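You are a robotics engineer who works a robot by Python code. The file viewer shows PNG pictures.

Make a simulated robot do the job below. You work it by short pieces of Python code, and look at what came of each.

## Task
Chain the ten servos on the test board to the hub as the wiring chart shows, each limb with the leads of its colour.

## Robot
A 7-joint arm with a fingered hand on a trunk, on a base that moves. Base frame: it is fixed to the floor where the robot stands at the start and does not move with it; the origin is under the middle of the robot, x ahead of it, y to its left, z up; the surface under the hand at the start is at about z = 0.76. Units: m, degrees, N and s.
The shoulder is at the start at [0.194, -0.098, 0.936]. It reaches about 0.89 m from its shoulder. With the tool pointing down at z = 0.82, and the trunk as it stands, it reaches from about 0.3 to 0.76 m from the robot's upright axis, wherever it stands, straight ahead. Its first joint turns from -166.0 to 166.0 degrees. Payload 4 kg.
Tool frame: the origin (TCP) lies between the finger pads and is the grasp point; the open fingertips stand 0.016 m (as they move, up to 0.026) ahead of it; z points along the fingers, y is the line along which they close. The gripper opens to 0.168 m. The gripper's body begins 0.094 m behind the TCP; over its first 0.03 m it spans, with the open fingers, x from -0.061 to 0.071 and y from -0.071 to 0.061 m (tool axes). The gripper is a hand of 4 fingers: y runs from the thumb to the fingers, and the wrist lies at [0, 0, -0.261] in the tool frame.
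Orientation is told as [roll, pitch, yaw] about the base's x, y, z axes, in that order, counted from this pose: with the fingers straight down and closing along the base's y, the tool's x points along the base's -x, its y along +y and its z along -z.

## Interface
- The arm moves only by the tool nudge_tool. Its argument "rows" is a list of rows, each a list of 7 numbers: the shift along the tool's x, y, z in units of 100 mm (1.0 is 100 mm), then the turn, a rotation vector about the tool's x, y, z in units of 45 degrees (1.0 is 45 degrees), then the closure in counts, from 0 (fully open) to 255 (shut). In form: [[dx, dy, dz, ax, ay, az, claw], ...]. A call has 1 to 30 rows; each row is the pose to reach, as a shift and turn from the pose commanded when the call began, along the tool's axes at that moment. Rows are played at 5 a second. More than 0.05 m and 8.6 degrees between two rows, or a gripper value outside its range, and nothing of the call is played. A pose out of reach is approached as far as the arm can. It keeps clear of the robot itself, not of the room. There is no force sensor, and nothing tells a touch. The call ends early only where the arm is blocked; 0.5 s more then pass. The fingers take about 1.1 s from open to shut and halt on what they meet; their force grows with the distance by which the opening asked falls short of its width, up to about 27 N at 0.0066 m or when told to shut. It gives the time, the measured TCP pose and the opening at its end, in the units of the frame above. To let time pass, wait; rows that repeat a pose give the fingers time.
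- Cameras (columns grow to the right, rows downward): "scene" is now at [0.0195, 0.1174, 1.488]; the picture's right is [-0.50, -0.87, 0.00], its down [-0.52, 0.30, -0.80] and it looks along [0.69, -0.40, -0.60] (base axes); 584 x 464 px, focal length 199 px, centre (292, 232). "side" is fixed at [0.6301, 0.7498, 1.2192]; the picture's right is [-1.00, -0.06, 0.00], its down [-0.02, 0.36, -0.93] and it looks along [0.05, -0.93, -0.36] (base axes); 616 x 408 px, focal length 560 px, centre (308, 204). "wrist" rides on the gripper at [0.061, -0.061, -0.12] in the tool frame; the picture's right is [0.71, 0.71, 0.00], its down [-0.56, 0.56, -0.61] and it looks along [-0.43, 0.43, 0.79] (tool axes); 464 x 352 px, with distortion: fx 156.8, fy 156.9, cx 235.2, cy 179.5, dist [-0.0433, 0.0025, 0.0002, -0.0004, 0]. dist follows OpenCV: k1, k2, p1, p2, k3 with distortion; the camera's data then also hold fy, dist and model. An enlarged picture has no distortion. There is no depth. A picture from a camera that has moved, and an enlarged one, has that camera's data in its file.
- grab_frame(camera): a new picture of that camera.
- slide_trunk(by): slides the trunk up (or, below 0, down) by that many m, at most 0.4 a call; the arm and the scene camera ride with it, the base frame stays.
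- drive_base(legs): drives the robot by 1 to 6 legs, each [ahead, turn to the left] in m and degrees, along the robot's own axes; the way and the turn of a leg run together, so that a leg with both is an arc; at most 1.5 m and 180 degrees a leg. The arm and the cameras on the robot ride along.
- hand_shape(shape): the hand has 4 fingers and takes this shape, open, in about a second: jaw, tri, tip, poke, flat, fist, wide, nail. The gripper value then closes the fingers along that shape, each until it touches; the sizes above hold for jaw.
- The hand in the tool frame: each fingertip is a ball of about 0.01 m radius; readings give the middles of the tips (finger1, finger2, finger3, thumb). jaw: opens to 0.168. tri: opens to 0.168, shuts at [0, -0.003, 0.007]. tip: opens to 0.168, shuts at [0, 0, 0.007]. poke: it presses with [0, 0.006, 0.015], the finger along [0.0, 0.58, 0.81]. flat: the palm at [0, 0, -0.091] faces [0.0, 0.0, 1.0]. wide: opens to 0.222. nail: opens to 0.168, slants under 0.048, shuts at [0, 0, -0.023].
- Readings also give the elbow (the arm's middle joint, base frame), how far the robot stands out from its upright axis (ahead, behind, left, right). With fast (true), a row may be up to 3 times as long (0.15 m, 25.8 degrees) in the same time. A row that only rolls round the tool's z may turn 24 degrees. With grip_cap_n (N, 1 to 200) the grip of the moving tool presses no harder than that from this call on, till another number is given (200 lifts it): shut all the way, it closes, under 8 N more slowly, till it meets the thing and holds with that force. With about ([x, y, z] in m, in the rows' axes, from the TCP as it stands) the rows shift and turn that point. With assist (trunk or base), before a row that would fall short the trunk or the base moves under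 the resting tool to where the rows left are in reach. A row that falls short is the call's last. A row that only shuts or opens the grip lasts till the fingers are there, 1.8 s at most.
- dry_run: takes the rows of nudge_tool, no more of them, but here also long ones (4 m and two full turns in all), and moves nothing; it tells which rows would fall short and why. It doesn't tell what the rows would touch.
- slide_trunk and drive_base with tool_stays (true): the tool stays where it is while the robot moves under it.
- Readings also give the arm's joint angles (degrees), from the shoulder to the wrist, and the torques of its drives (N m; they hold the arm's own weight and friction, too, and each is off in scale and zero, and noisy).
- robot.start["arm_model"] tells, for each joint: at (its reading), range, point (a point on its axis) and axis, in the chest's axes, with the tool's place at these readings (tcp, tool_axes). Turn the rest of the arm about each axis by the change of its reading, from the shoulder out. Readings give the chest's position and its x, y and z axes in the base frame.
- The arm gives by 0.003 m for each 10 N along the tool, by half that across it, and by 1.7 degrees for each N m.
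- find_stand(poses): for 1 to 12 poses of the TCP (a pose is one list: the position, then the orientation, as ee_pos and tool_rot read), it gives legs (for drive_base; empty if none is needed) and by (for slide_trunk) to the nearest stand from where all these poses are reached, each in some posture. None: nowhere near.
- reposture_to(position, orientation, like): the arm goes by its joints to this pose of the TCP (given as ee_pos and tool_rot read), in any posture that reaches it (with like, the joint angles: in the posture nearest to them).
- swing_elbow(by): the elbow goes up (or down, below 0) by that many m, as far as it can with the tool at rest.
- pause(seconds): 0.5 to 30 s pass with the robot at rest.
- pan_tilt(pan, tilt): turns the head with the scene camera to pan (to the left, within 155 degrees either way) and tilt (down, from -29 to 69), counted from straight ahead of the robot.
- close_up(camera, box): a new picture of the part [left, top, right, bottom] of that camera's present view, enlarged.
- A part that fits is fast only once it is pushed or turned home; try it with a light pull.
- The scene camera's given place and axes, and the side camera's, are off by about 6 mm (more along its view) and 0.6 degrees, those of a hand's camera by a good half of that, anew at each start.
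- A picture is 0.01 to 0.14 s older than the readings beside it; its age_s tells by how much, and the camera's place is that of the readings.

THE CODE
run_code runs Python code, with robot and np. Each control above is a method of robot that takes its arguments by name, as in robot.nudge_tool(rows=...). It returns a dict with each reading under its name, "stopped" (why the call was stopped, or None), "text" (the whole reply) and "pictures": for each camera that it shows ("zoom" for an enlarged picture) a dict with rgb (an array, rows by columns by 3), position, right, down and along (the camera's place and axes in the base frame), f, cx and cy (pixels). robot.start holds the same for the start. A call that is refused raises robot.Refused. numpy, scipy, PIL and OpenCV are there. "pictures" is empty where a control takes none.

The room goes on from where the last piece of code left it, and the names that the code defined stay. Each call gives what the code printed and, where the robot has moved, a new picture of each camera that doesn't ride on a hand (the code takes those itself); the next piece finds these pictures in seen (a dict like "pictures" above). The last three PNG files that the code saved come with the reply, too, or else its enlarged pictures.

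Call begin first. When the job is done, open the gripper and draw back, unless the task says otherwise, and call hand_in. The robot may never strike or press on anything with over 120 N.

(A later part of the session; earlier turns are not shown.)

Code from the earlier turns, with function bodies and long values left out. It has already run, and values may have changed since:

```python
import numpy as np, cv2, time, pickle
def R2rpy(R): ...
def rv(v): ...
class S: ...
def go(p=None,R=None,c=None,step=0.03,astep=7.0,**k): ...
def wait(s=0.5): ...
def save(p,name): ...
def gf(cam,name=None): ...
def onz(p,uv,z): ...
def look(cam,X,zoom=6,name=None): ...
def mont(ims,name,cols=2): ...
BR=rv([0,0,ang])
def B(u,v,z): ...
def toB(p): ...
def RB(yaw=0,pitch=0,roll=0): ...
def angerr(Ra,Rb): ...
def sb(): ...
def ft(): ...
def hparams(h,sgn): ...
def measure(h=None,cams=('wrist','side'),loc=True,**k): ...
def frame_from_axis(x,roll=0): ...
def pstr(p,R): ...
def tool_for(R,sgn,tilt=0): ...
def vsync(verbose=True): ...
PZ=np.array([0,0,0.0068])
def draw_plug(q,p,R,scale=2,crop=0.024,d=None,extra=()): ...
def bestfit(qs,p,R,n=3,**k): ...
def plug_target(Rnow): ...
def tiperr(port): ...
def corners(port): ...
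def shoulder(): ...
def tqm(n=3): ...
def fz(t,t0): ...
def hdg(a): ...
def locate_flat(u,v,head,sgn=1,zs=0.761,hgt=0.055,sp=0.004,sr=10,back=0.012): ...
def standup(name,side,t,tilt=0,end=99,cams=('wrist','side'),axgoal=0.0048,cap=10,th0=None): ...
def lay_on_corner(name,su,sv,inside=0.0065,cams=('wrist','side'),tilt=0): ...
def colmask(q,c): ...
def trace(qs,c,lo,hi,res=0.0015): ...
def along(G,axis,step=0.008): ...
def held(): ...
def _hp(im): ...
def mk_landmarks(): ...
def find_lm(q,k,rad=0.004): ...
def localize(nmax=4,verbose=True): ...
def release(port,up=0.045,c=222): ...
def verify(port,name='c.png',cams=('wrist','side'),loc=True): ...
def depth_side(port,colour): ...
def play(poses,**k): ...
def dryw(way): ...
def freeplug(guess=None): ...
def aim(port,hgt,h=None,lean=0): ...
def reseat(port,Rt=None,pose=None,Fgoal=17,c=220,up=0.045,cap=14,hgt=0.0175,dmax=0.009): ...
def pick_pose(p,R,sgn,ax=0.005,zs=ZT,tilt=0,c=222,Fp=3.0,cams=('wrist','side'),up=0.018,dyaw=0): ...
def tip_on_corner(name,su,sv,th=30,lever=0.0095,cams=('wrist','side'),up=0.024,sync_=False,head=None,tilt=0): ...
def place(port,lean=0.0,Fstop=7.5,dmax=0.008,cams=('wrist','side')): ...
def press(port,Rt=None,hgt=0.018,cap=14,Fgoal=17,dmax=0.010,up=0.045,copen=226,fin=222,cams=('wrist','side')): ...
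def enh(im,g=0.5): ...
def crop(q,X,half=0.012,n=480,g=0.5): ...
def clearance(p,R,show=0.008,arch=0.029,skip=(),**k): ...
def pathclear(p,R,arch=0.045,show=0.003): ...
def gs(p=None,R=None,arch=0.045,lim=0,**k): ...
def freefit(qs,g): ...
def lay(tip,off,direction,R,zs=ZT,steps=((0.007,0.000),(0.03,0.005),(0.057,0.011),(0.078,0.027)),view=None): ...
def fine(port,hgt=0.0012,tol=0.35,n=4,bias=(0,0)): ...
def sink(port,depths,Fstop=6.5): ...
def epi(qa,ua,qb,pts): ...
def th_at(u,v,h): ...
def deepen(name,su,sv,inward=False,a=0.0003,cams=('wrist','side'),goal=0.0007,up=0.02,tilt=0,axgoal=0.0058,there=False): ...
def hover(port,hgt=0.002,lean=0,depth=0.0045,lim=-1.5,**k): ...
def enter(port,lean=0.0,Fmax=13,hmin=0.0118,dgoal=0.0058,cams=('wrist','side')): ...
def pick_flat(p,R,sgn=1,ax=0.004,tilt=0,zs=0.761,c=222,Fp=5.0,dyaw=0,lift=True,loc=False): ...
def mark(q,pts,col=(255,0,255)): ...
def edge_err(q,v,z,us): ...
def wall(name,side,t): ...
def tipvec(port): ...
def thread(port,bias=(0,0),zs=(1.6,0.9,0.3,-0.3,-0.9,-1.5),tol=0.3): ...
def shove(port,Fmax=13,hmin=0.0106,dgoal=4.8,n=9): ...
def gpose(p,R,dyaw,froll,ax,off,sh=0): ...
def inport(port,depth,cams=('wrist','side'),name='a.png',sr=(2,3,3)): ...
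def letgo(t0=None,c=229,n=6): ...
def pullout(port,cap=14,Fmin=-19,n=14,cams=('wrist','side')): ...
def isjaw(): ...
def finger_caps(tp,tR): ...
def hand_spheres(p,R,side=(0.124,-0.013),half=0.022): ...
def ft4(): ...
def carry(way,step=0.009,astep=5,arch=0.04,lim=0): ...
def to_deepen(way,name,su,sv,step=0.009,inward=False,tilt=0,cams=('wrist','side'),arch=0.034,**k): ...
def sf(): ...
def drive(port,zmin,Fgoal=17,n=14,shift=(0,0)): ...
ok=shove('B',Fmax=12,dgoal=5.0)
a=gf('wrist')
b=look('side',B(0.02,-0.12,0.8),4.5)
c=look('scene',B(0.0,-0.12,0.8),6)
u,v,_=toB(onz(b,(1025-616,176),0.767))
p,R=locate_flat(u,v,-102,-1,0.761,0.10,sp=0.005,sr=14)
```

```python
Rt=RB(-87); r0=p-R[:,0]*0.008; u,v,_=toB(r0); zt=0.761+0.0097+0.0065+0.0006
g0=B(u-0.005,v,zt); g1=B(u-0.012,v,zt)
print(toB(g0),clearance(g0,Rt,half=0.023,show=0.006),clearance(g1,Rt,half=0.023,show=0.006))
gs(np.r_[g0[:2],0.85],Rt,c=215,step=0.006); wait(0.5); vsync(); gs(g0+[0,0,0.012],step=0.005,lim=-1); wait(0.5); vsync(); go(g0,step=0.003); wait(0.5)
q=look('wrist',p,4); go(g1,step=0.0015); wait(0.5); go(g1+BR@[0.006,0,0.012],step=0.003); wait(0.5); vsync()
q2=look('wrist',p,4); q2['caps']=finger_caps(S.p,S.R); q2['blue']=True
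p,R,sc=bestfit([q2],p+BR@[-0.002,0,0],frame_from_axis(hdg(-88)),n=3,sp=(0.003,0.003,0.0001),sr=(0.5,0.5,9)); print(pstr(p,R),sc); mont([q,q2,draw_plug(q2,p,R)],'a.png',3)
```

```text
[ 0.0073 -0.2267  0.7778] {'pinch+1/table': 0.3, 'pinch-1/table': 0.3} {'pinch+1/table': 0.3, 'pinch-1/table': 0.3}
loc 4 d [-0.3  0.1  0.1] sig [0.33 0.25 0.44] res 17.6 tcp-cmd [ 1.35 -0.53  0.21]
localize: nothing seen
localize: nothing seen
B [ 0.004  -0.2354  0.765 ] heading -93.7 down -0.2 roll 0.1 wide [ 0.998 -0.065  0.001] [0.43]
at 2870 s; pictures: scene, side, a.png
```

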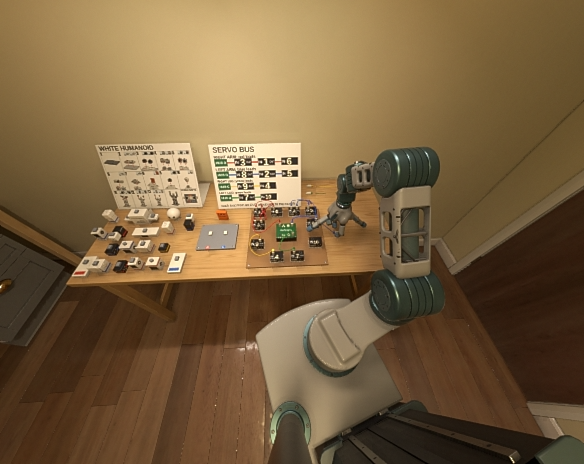

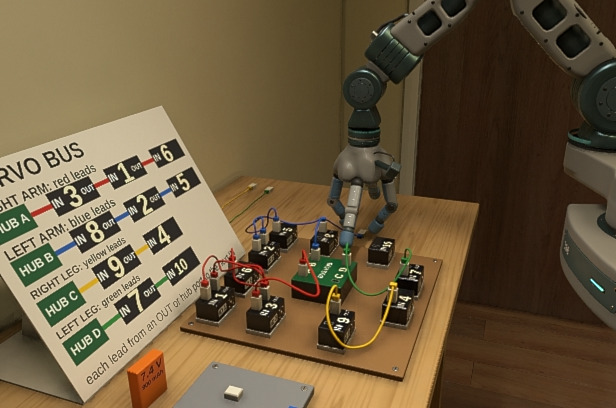

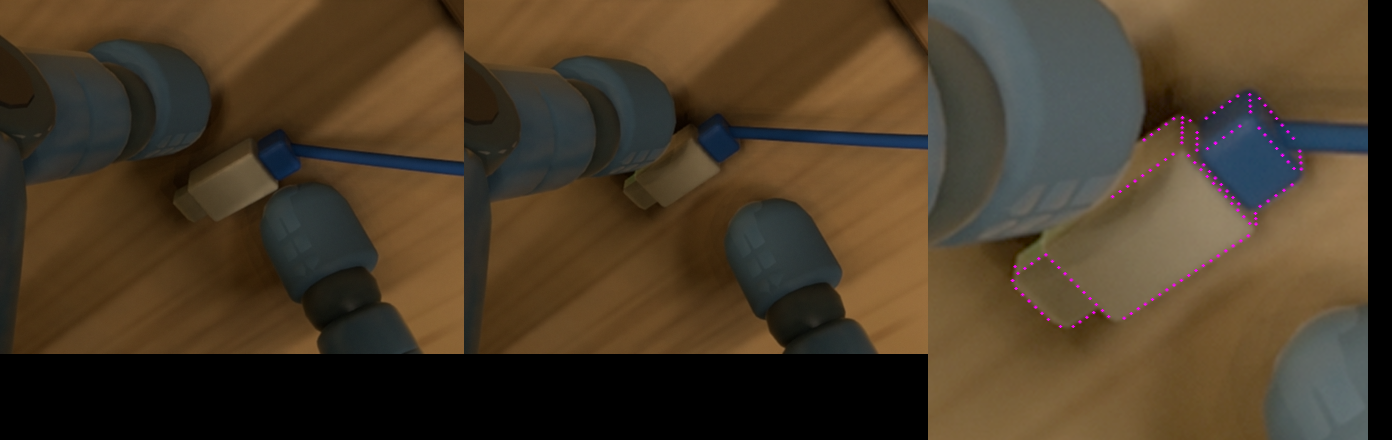

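```python
ok=pick_flat(p,R,-1,ax=0.005,zs=0.761,Fp=7,dyaw=2.0); print(ok)
if ok: to_deepen([(B(0.0,-0.228,0.826),RB(-89)),(B(-0.02,-0.195,0.83),RB(-68))],'10',1,-1,goal=0.0008); sb()
b=look('side',B(0.0,-0.11,0.8),4.5); c=look('scene',B(0.0,-0.11,0.8),6); mont([b,c],'b.png')
```

```text
{'side+1/board': 1.0}
seen B [ 0.0052 -0.2361  0.765 ] heading -93.6 down -0.6 roll 0.1 wide [ 0.998 -0.063  0.002] [0.43] [(0.0, 0.0, -0.0)]
down -0.0018 8.5 w=21.3 f2=[ 0.1 19.6  6.5] th=[ -0.7 -20.4   7.7] side=[124.3 -12.4] z=0.7778 tq=[-16.15, -3.1]
w=10.8 f2=[ 0.1 14.8  6.6] th=[ -0.1 -13.4   6.2] side=[119.   -7.7] z=0.7783 tq=[-16.58, -3.21]
w=8.8 f2=[ 0.4 14.   6.7] th=[ -0.7 -13.8   6.8] side=[112.1  -3.8] z=0.7924 tq=[-19.21, -4.41]
{'pitch': -1.7, 'ax': 0.0036, 'off': 0.0064, 'y': -0.0001} skew -3.6 roll -0.3 [0.4] [(0.0, 0.1, -0.0)]
True
loc 5 d [-1.5  0.6  1.4] sig [0.17 0.18 0.15] res 18.3 tcp-cmd [ 0.33 -0.94 -1.28]
{'pitch': -0.6, 'ax': 0.0036, 'off': 0.0066, 'y': -0.0001} skew -1.8 roll 2.5 [0.44, 0.39] [(0.0, 0.2, -0.0)]
{'side+1/s7': 3.5, 'pinch+1/s10': 0.8, 'pinch-1/s10': 0.8}
{'pitch': 0.9, 'ax': 0.0029, 'off': 0.0007, 'y': -0.0001} skew -0.3 roll 0.4 [0.43, 0.4] [(0.0, 0.1, -0.6)]
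{'pitch': 0.8, 'ax': 0.0028, 'off': 0.0011, 'y': -0.0001} skew -0.4 roll 1.1 [0.43, 0.4] [(0.0, 0.1, -0.4)]
w=8.8 f2=[-0.1 12.3  5.3] th=[ -0.5 -13.2   6.8] side=[112.1  -3.8] z=0.8379 tq=[-16.59, -4.2]
t 2891.9 B [-0.0435 -0.1528  0.8379] cmdB [-0.0435 -0.1528  0.8379] rotB [ -0.1   0.1 -44.8] w 0.0088 q [82.9, -83.4, 24.0, 112.1, 0.1, 44.0, -27.4]
at 2892 s; pictures: scene, side, a.png, b.png
```

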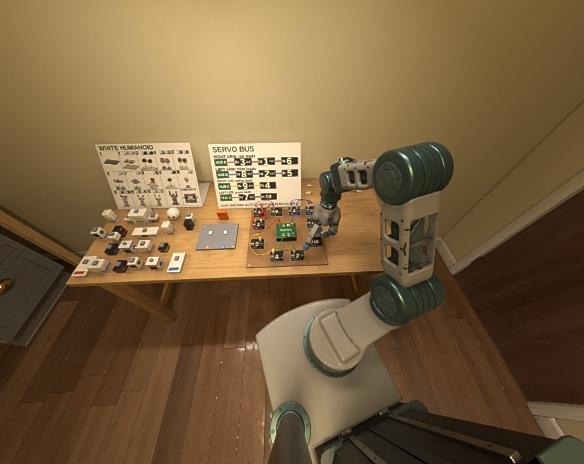

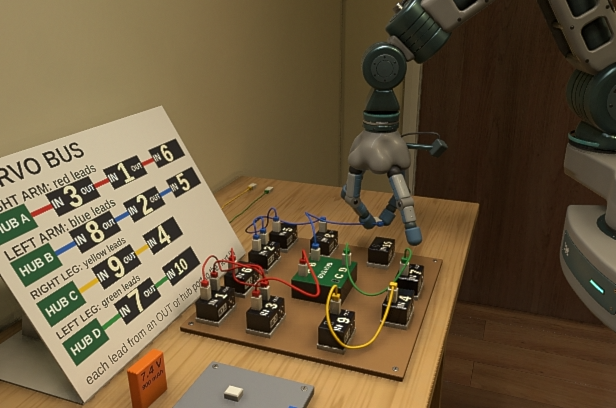

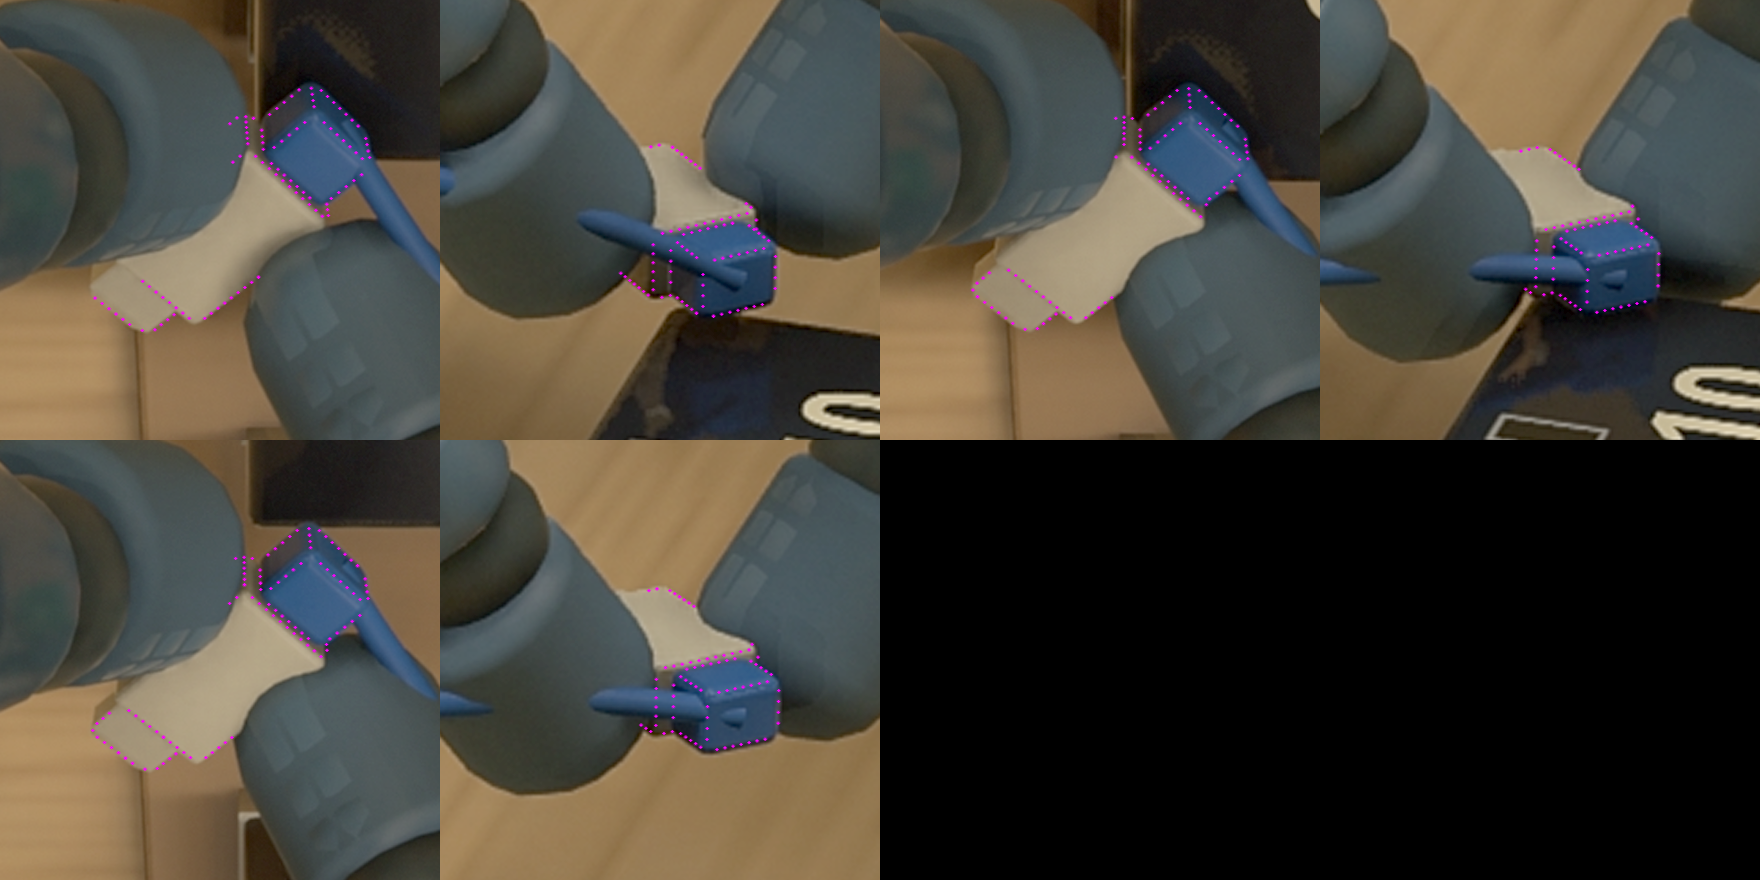

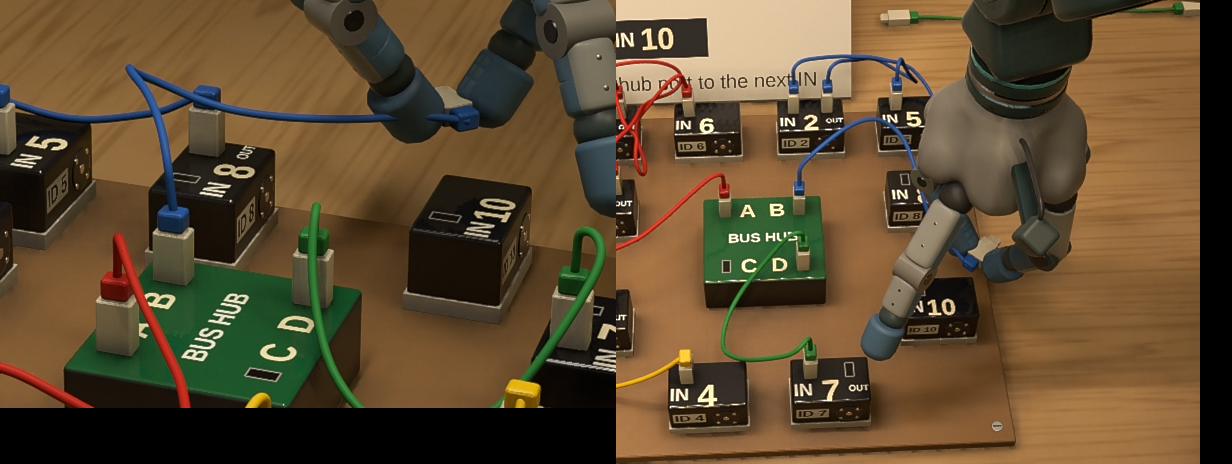

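```python
tip_on_corner('10',1,-1,th=35)
way=[(B(-0.035,-0.16,0.866),RB(-48)),(B(-0.03,-0.15,0.874),RB(-110)),(B(-0.022,-0.12,0.874),RB(-179)),(B(-0.02,-0.112,0.85),RB(-179.5))]
print(dryw(way))
carry(way,step=0.006,astep=5,arch=0.052); wait(0.5); held()
b=look('side',B(0.02,-0.1,0.82),5); save(b,'b.png')
standup('10','F',-0.112,0,end=99,it0=0.0008); sb()
b2=look('side',B(0.02,-0.1,0.82),5); mont([b,b2],'b.png')
```

```text
{'side+1/s7': 3.3}
{'pitch': 20.6, 'ax': 0.0026, 'off': 0.0, 'y': -0.0008} skew -0.2 roll -0.6 [0.45, 0.39] [(0.0, 0.1, -0.0), (0.0, 0.1, -0.0)]
every row is in reach

{}
loc 9 d [-0.7 -0.2 -0.8] sig [0.17 0.18 0.07] res 35.9 tcp-cmd [-0.06 -0.49  0.17]
{'pitch': 21.6, 'ax': 0.0029, 'off': 0.0001, 'y': -0.0007} skew -0.6 roll -3.0 [0.45, 0.37] [(0.0, 0.1, -0.1)]
{'pitch': 42.0, 'ax': 0.0016, 'off': 0.0003, 'y': -0.001} skew -0.1 roll -3.1 [0.45, 0.35] [(0.0, 0.1, -0.4)]
{'pitch': 98.0, 'ax': 0.0014, 'off': 0.0027, 'y': -0.0007} skew -3.5 roll -3.1 [0.37, 0.05] [(0.0, 0.1, -0.0), (0.0, 0.0, -0.0), (0.0, 0.0, -0.6)]
w=7.4 f2=[ 0.  12.8  5.4] th=[ -0.1 -10.9   4.4] side=[97.5  4.5] z=0.8349 tq=[-17.01, -4.35]
t 2922.2 B [-0.0395 -0.1125  0.8349] cmdB [-0.0395 -0.1125  0.8349] rotB [   0.5    0.2 -179.9] w 0.0074 q [77.5, -83.6, 25.5, 111.8, 0.3, 42.6, 113.1]
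at 2922 s; pictures: scene, side, a.png, b.png
```

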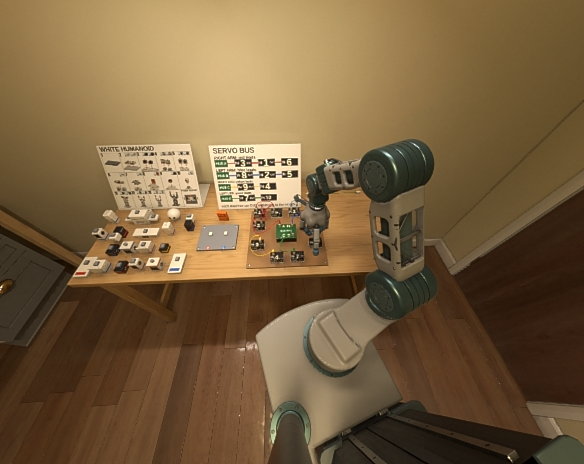

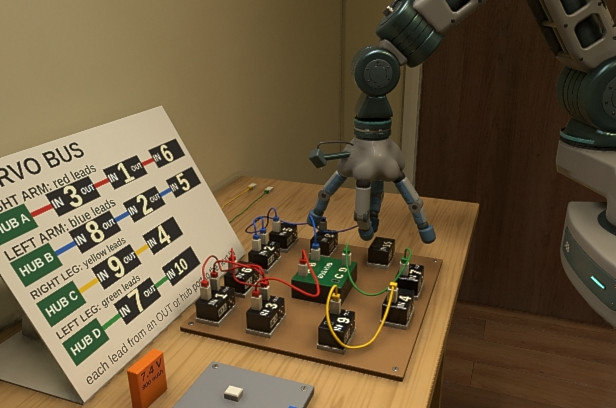

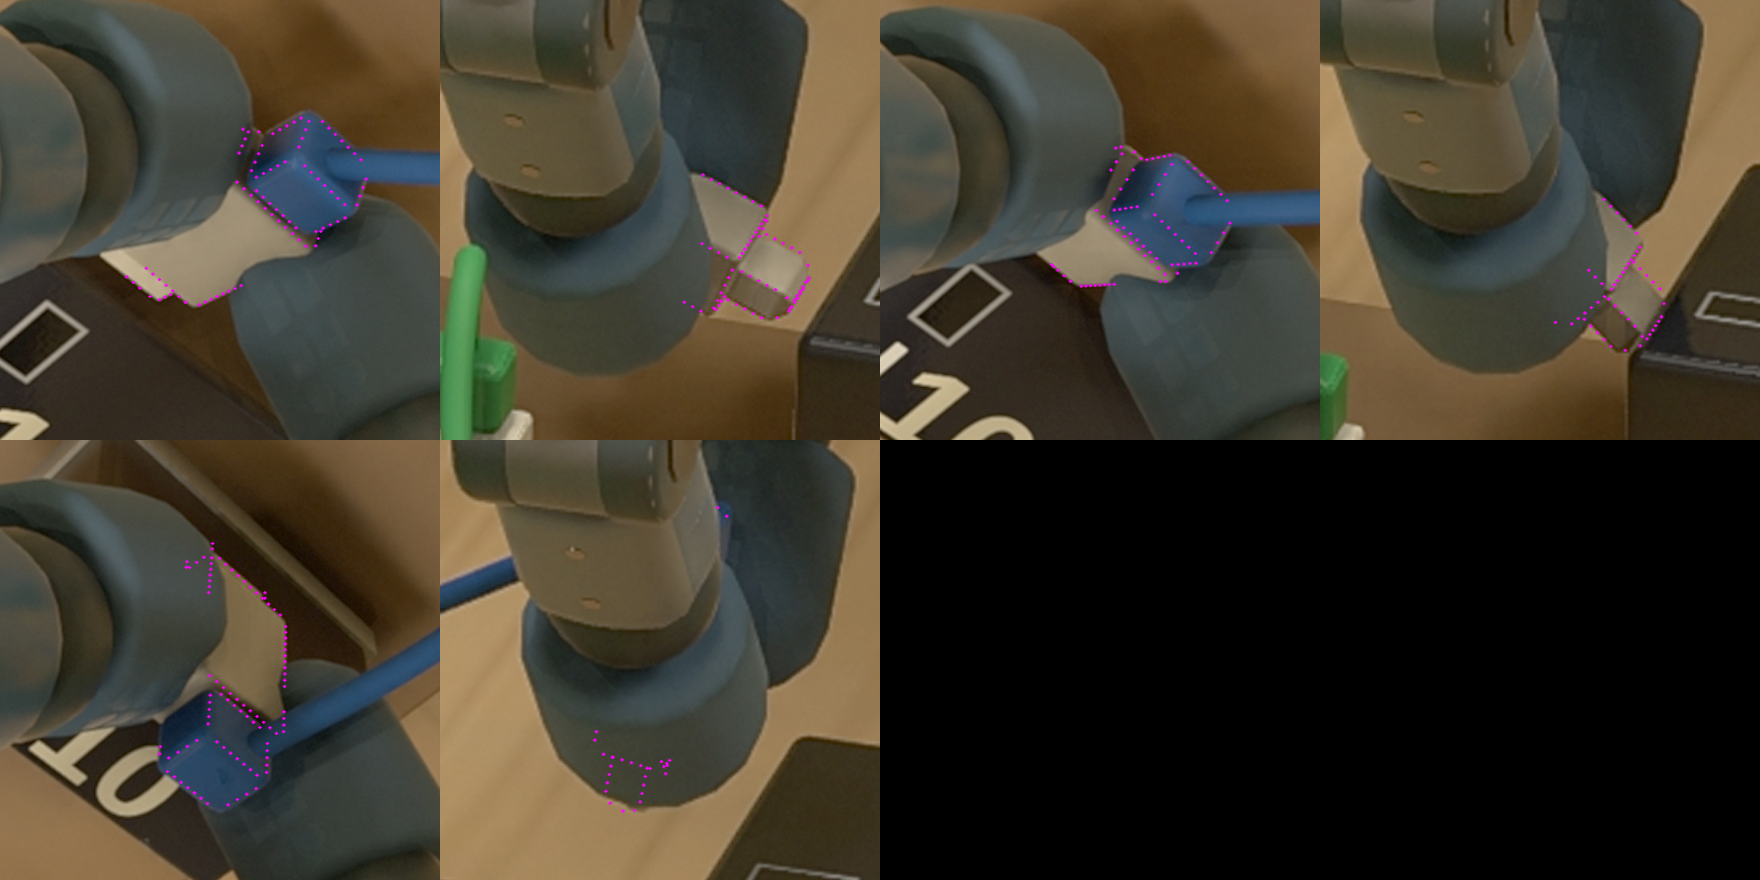

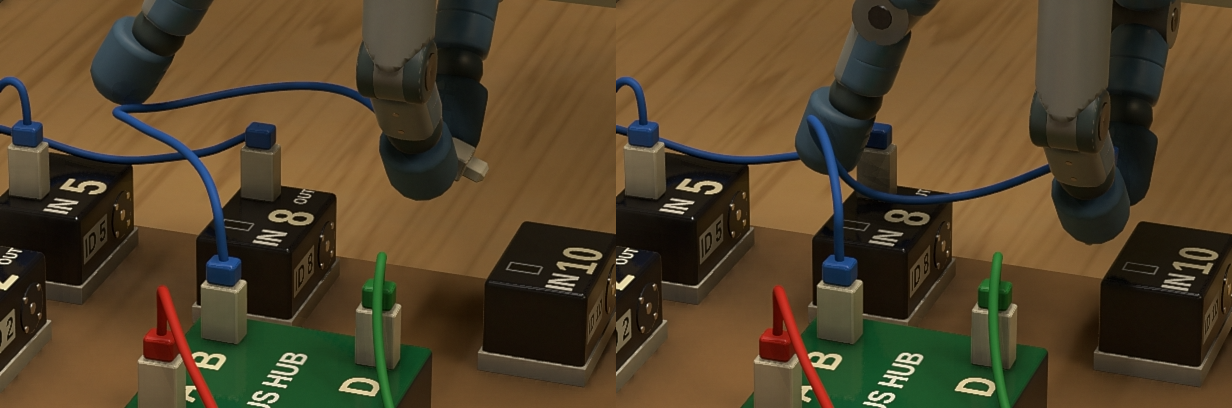

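```python
carry([(B(-0.035,-0.115,0.878),RB(-179.5)),(B(0.045,-0.122,0.882),RB(-179.5))],step=0.005,arch=0.056); wait(0.5); I=[look('side',B(0.06,-0.09,0.84),4.5)]
carry([(B(0.048,-0.12,0.882),RB(-90)),(B(0.052,-0.112,0.87),RB(-90))],step=0.005,astep=4,arch=0.056); wait(0.5); held(); vsync(); I+=[look('side',B(0.06,-0.09,0.84),4.5),gf('wrist')]
measure(loc=False,sr=(3,10,3),sp=(0.0015,0.001,0.002),n=3); mont(I,'b.png',3); sb()
```

```text
loc 12 d [-0.7  0.7  0.5] sig [0.2  0.22 0.07] res 16.1 tcp-cmd [1.13 0.25 0.74]
{'pitch': 97.6, 'ax': 0.0013, 'off': 0.0027, 'y': -0.0006} skew -5.1 roll -5.4 [0.35, 0.42] [(0.0, 0.1, -0.0), (0.0, 0.1, -0.0)]
t 2934.3 B [ 0.0531 -0.1117  0.8707] cmdB [ 0.0531 -0.1117  0.8707] rotB [ -0.3   0.3 -90.2] w 0.0074 q [73.2, -73.8, 35.2, 87.3, -0.7, 57.8, 18.7]
at 2934 s; pictures: scene, side, a.png, b.png
```

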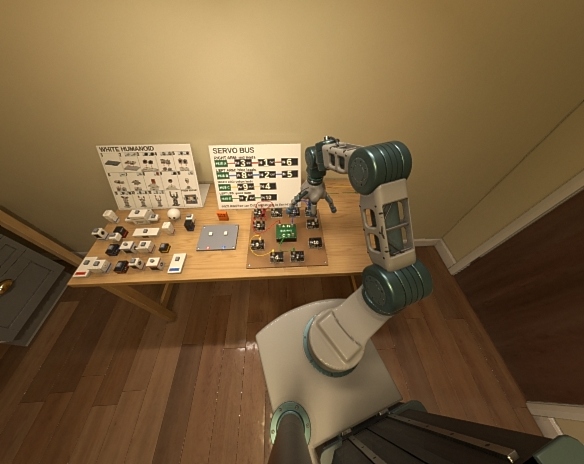

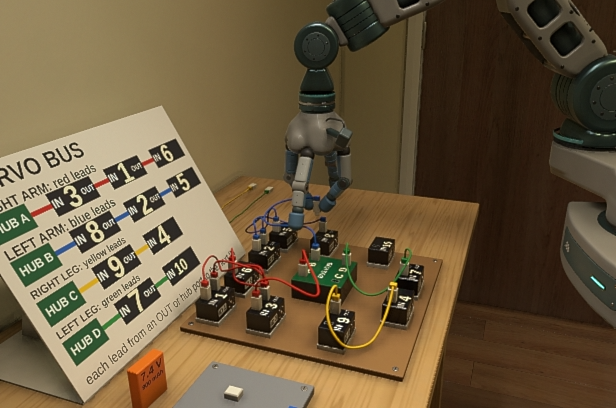

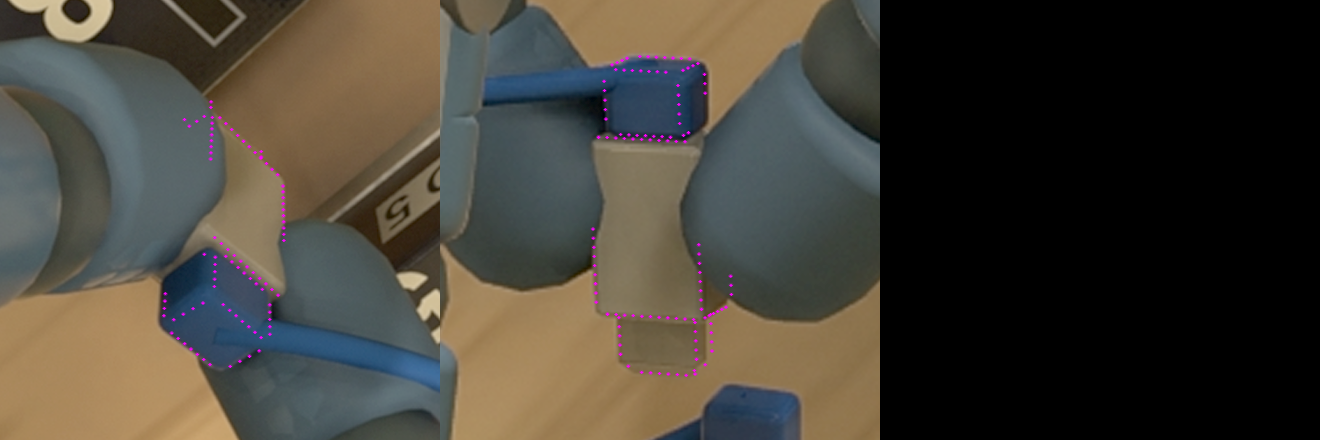

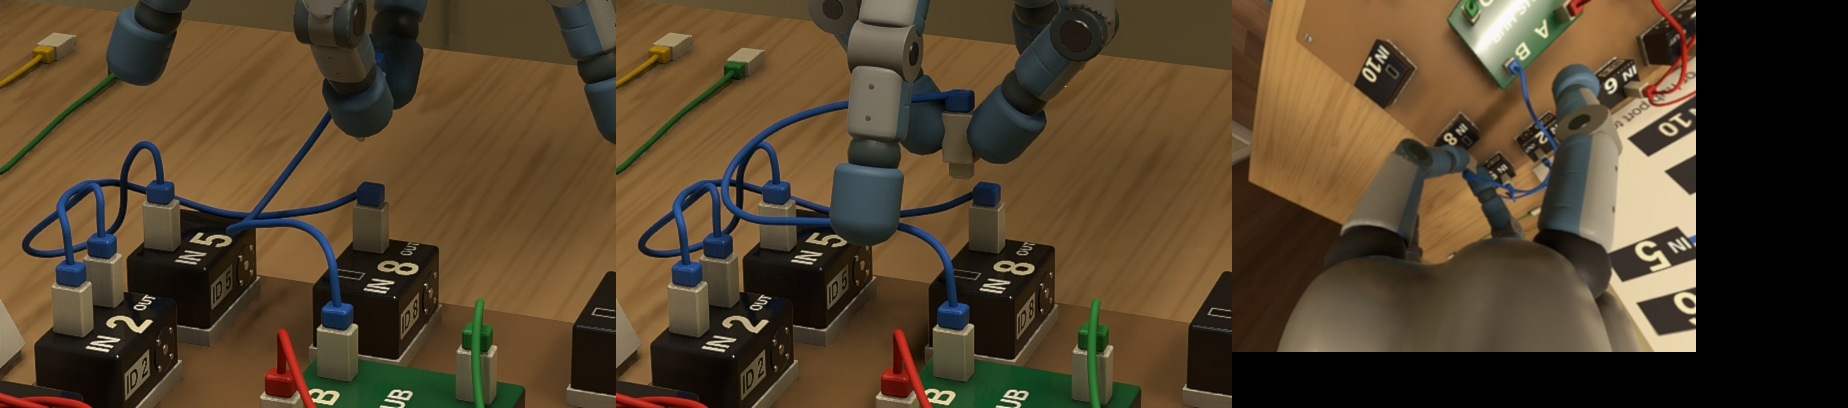

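```python
f=np.array(S.r['fingertips'])
for ln in (0,0.4):
    pt,Rt=aim('i8',0.002,lean=ln); print(ln,R2rpy(BR.T@Rt).round(1),clearance(pt-[0,0,0.0085],Rt,side=(f[0,0],f[0,2]),half=0.012,show=0.008),clearance(pt-[0,0,0.0075],Rt,half=0.018,show=0.008))
hover('i8',0.002,lean=0.0,sr=(2.5,4,2.5)); print(ft()); sb()
a=gf('wrist'); b=look('side',B(0.06,-0.09,0.82),5); mont([a,b],'b.png')
```

```text
0 [  5.1  -7.5 -85.3] {'pinch+1/s8': 3.1, 'pinch-1/s8': 0.8, 'side+1/shub': -5.7, 'side+1/plug_B': -2.0} {'pinch+1/s8': 6.6, 'pinch-1/s8': 1.3, 'side+1/shub': 5.3, 'side+1/plug_A': 5.3}
0.4 [  5.4  -4.6 -85.3] {'pinch+1/s8': 3.0, 'pinch-1/s8': 0.6, 'side+1/shub': -3.0, 'side+1/plug_B': -2.0} {'pinch+1/s8': 6.6, 'pinch-1/s8': 1.0, 'side+1/plug_A': 6.4}
rot [  5.1  -7.5 -85.3] {'pinch-1/s8': 2.8, 'side+1/shub': -4.9, 'side+1/plug_B': -2.0}
Traceback (most recent call last):
  File "code293", line 4, in <module>
    hover('i8',0.002,lean=0.0,sr=(2.5,4,2.5)); print(ft()); sb()
    ~~~~~^^^^^^^^^^^^^^^^^^^^^^^^^^^^^^^^^^^^
AssertionError: no room
at 2934 s; pictures: none, as the robot has not moved
```

```python
S.xt=np.array([4.8,0,-3.0]); pt,Rt=aim('i8',0.002)
print(R2rpy(BR.T@Rt).round(1),clearance(pt-[0,0,0.0085],Rt,side=(f[0,0],f[0,2]),half=0.012,show=0.008))
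hover('i8',0.002,lean=0.0,sr=(2.5,4,2.5)); print(ft()); sb()
a=gf('wrist'); b=look('side',B(0.06,-0.09,0.82),5); mont([a,b],'b.png')
```

```text
[  5.4  -2.8 -88.3] {'pinch+1/s8': 2.9, 'pinch-1/s8': 0.4, 'side+1/shub': 2.6, 'side+1/plug_B': 3.0}
rot [  5.4  -2.8 -88.3] {'pinch-1/s8': 2.4, 'side+1/shub': 4.0, 'side+1/plug_B': 3.3}
loc 8 d [ 0.7 -1.6  0.4] sig [0.15 0.17 0.06] res 21.8 tcp-cmd [-0.23 -0.    0.29]
{'pitch': 97.5, 'ax': 0.0011, 'off': 0.0029, 'y': -0.0009} skew -3.6 roll -4.0 [0.36, 0.37] [(0.0, 0.1, -0.7), (0.0, 0.0, -0.8)]
  i8: tip du -0.25 dv 0.34 dz 2.46 mm; tilt about u 5.2 v -1.4 yaw -1.6
w=7.4 f2=[ 0.  12.8  5.4] th=[ -0.1 -10.9   4.4] side=[97.5  4.5] z=0.8300 tq=[-20.73, -4.72]
t 2939.2 B [ 0.0518 -0.1157  0.83  ] cmdB [ 0.0518 -0.1157  0.83  ] rotB [  5.2  -2.3 -88.3] w 0.0074 q [75.5, -79.5, 36.6, 94.4, 5.6, 44.7, 15.5]
at 2939 s; pictures: scene, side, a.png, b.png
```

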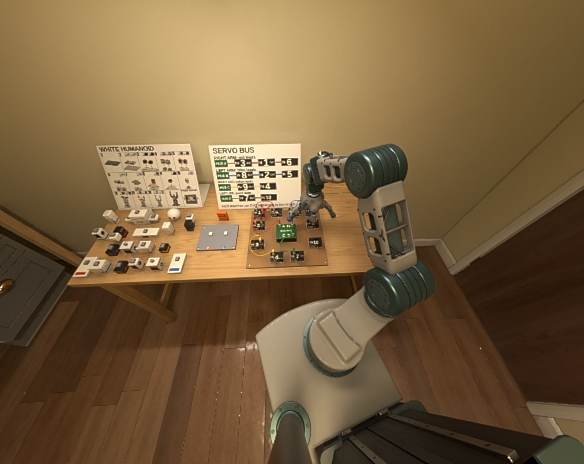

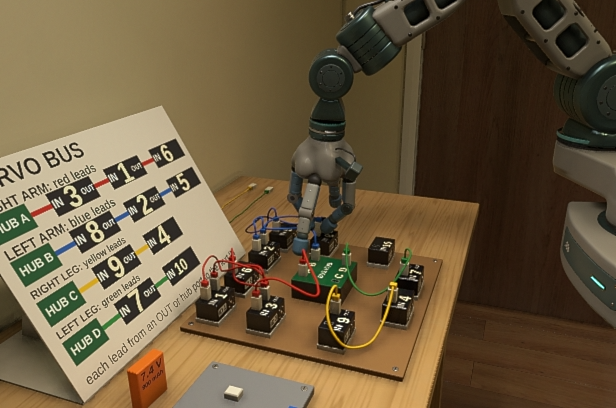

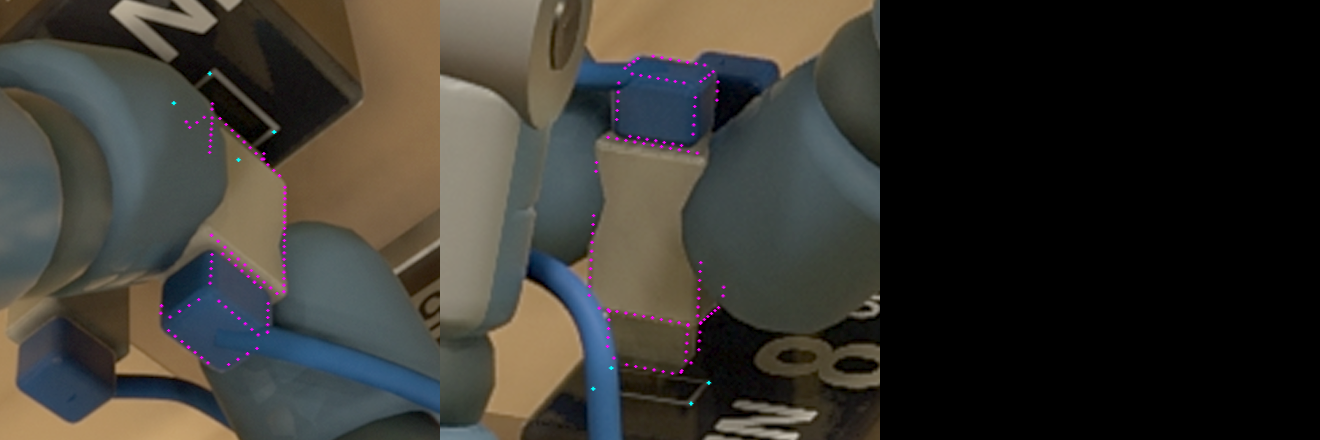

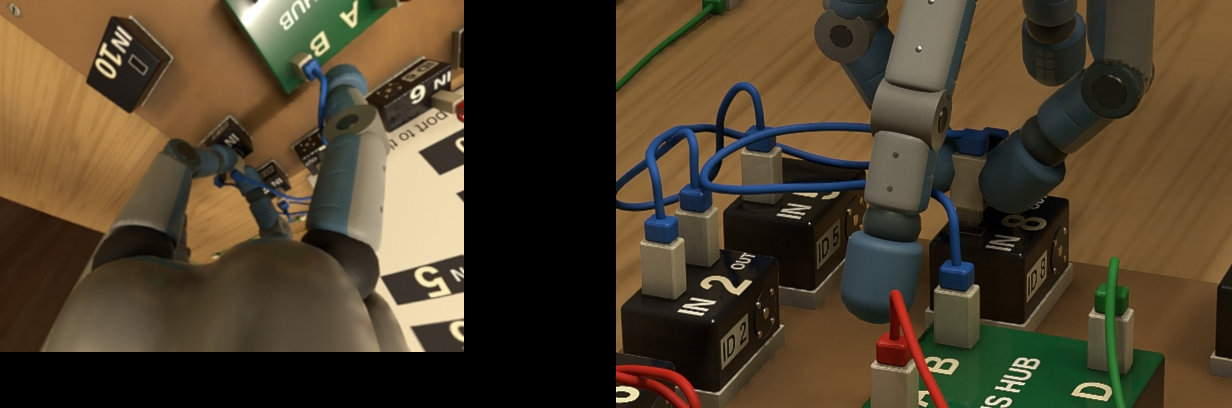

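```python
S.xt=np.array([5.0,0,-1.8])
e,F=thread('i8',bias=(0,0.8)); print(e,F); S.xt=np.zeros(3)
p_,R_=S.pl; a_=angerr(R_,plug_target(R_))@BR
if F<6 and abs(e[0])<1.1 and abs(e[1]-0.9)<1.1 and e[2]<-0.5:
    go(S.cp+BR@[0,0.0003*a_[0]*0.5,-0.001],step=0.001); go(S.cp+BR@[0,0.0003*a_[0]*0.4,-0.0005],step=0.001)
    ok=shove('i8',Fmax=12.5,dgoal=5.0,hmin=0.0104,n=7); print(ok,S.depth,ft())
```

```text
thread [(-0.1, 1.1, 2.0, 0.2), (0.0, 1.1, 0.4, 1.4), (0.0, 1.1, 0.4, 1.6), (-0.0, 1.0, -0.1, 2.8), (-0.1, 1.0, -0.5, 2.8), (-0.1, -0.3, -1.4, 4.2)]
{'pitch': 103.0, 'ax': 0.0006, 'off': 0.003, 'y': -0.0004} skew -3.3 roll -3.3 [0.36, 0.33] [(0.0, 0.3, -0.2)]
  i8: tip du 0.37 dv 1.36 dz -0.35 mm; tilt about u 10.8 v 0.0 yaw -0.7
[ 0.3713  1.3573 -0.3544] 4.2
at 2949 s; pictures: scene, side, a.png
```

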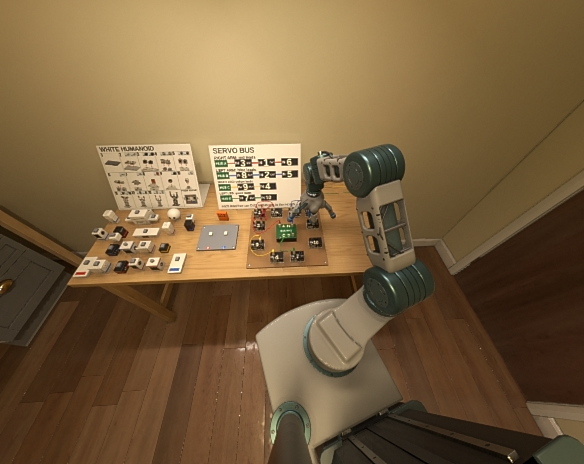

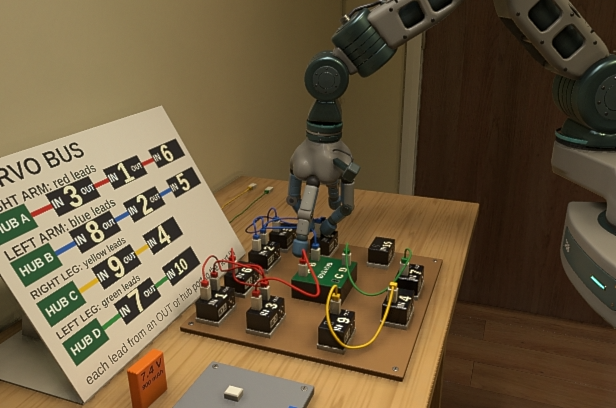

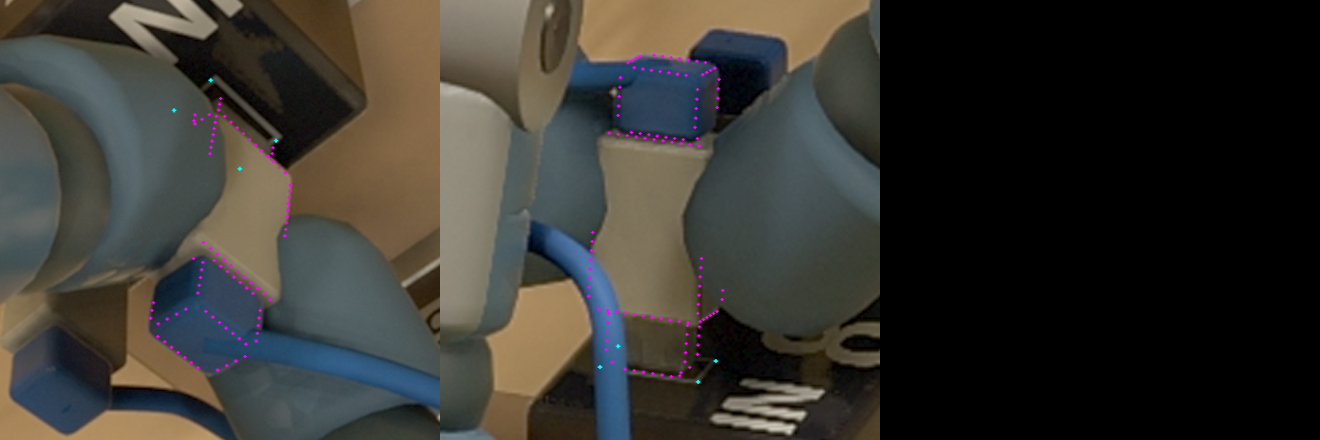

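```python
for i in range(2):
    go(S.cp+BR@[0,0.0016,-0.0002],step=0.0008); F=fz(tqm(1),S.t0); localize(verbose=False); hp=hparams(S.h,-1)
    h0=S.h; piv=np.array([0,0,0.0065]); Rr=rv([0,-4.5,0]); g1=(piv+Rr@(h0[0]-piv),Rr@h0[1])
    if hparams(g1,-1)['pitch']>hp['pitch']: Rr=rv([0,4.5,0]); g1=(piv+Rr@(h0[0]-piv),Rr@h0[1])
    measure(g1,loc=False,extra=corners('i8'),sp=(0.0008,0.0006,0.001),sr=(1.5,5,1.5)); e,a=tiperr('i8'); print(F)
    if e[1]>2.3 or a[0]<2: break
```

```text
{'pitch': 99.6, 'ax': 0.0007, 'off': 0.0027, 'y': -0.0005} skew -3.5 roll -2.0 [0.37, 0.32] [(0.0, 0.4, -0.2), (0.0, 0.4, -0.4)]
  i8: tip du 0.29 dv 1.46 dz -0.70 mm; tilt about u 7.4 v 0.0 yaw 0.3
3.8
{'pitch': 96.5, 'ax': 0.0006, 'off': 0.0026, 'y': -0.0006} skew -3.5 roll -2.1 [0.38, 0.32] [(0.0, 0.0, -0.0), (0.0, 0.0, -0.0)]
  i8: tip du 0.19 dv 1.83 dz -0.73 mm; tilt about u 4.3 v -0.0 yaw -0.0
3.7
at 2951 s; pictures: scene, side, a.png
```

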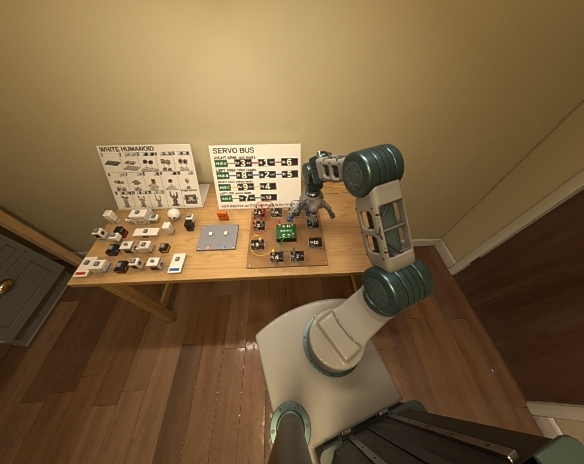

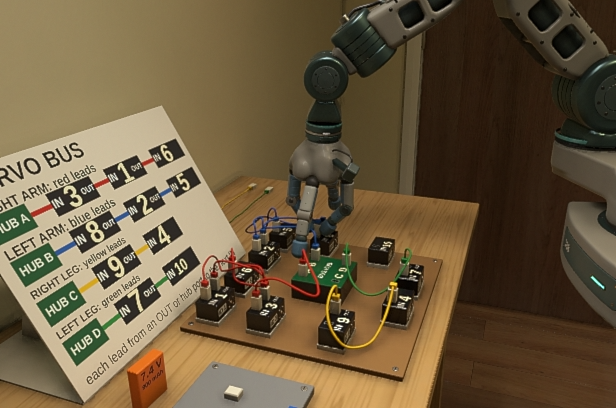

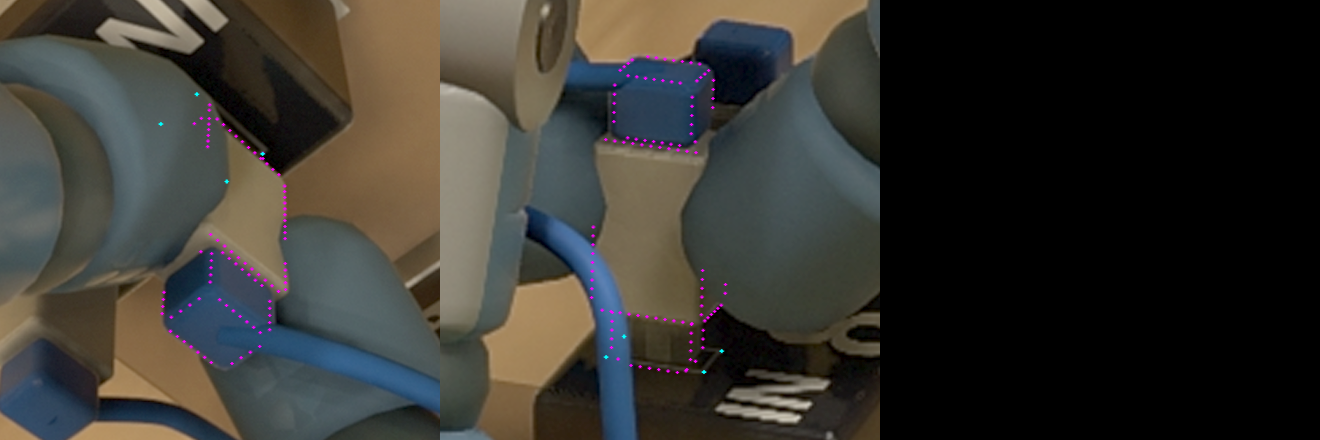

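```python
go(S.cp+BR@[0,0.0004,-0.001],step=0.001); go(S.cp+BR@[0,0.0006,-0.001],step=0.001); print(fz(tqm(1),S.t0))
ok=shove('i8',Fmax=12.0,dgoal=4.8,hmin=0.0104,n=6); print(ok,S.depth,ft())
```

```text
8.6
shove [(0.1, 4.3), (2.3, 4.6), (4.4, 4.7), (7.1, 5.1)]
{'pitch': 92.8, 'ax': -0.0008, 'off': 0.0027, 'y': 0.0015} skew -4.1 roll -1.6 [0.3, 0.26] [(0.0, 0.1, -0.1), (0.1, 0.2, -0.3)]
  i8: tip du 0.81 dv 1.84 dz -3.72 mm; tilt about u 0.5 v 0.3 yaw 0.3
True 0.003722912474086293 w=8.0 f2=[-0.2 11.8  6.1] th=[ -0.5 -10.7   5.2] side=[97.5  4.5] z=0.8220 tq=[-17.49, -3.9]
at 2957 s; pictures: scene, side, a.png
```

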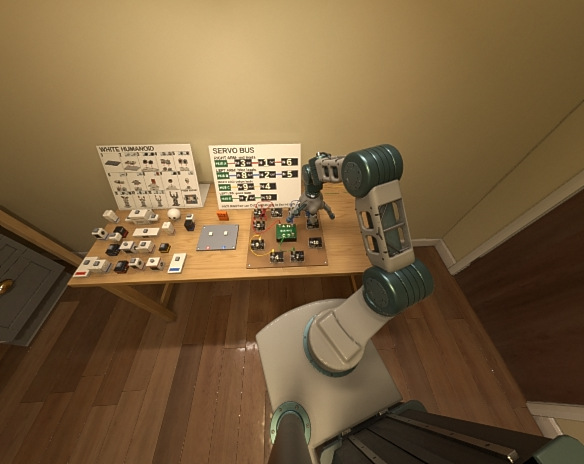

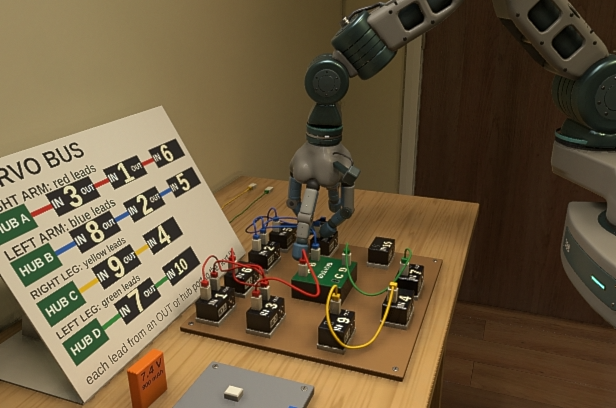

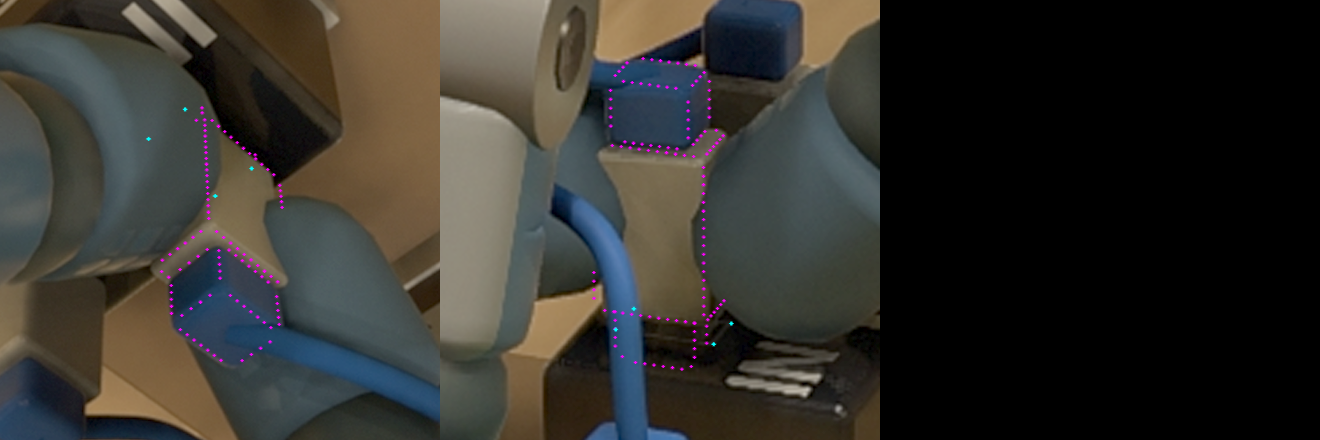

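```python
letgo(c=226)
print(press('i8',RB(-90.5),hgt=0.0185,dmax=0.013,copen=227,duv=(0,0.0008))); I=S.ims; sb()
print(verify('o8',name=None,loc=False)); I+=S.ims; mont(I,'c.png',4)
a=gf('wrist'); b=look('side',B(0.06,-0.09,0.82),4.5); c=look('scene',B(0.05,-0.09,0.8),6); mont([a,b,c],'b.png',3)
```

```text
ease [4.5, 1.6, 1.2]
w=20.6 f2=[ 0.2 18.8  5.9] th=[  0.  -18.9   6.2] side=[123.9 -13.1] z=0.8222 tq=[-19.64, -4.29]
w=8.9 f2=[-0.4 12.7  7.8] th=[  0.5 -12.8   6. ] side=[115.7  -4.2] z=0.8275 tq=[-21.84, -4.67]
press [(4.2, 0.3), (6.9, 1.0), (7.5, 1.1), (9.7, 1.4), (9.6, 1.4), (9.8, 3.4), (9.8, 3.4), (11.7, 3.7), (13.4, 3.1), (16.7, 3.4), (17.5, 3.5)]
verify [0.3, 0.31]  i8: tip du -0.19 dv 0.98 dz -6.95 mm; tilt about u 0.1 v -0.1 yaw 1.3
True
t 2981.7 B [ 0.0518 -0.1113  0.8642] cmdB [ 0.0521 -0.1109  0.8642] rotB [ -0.1   0.4 -90.5] w 0.0214 q [74.1, -74.9, 36.1, 87.7, -0.8, 56.2, 19.2]
verify [0.45, 0.32]  o8: tip du 0.11 dv 0.57 dz -6.76 mm; tilt about u 0.2 v -0.1 yaw -1.1
True
at 2982 s; pictures: scene, side, c.png, b.png
```

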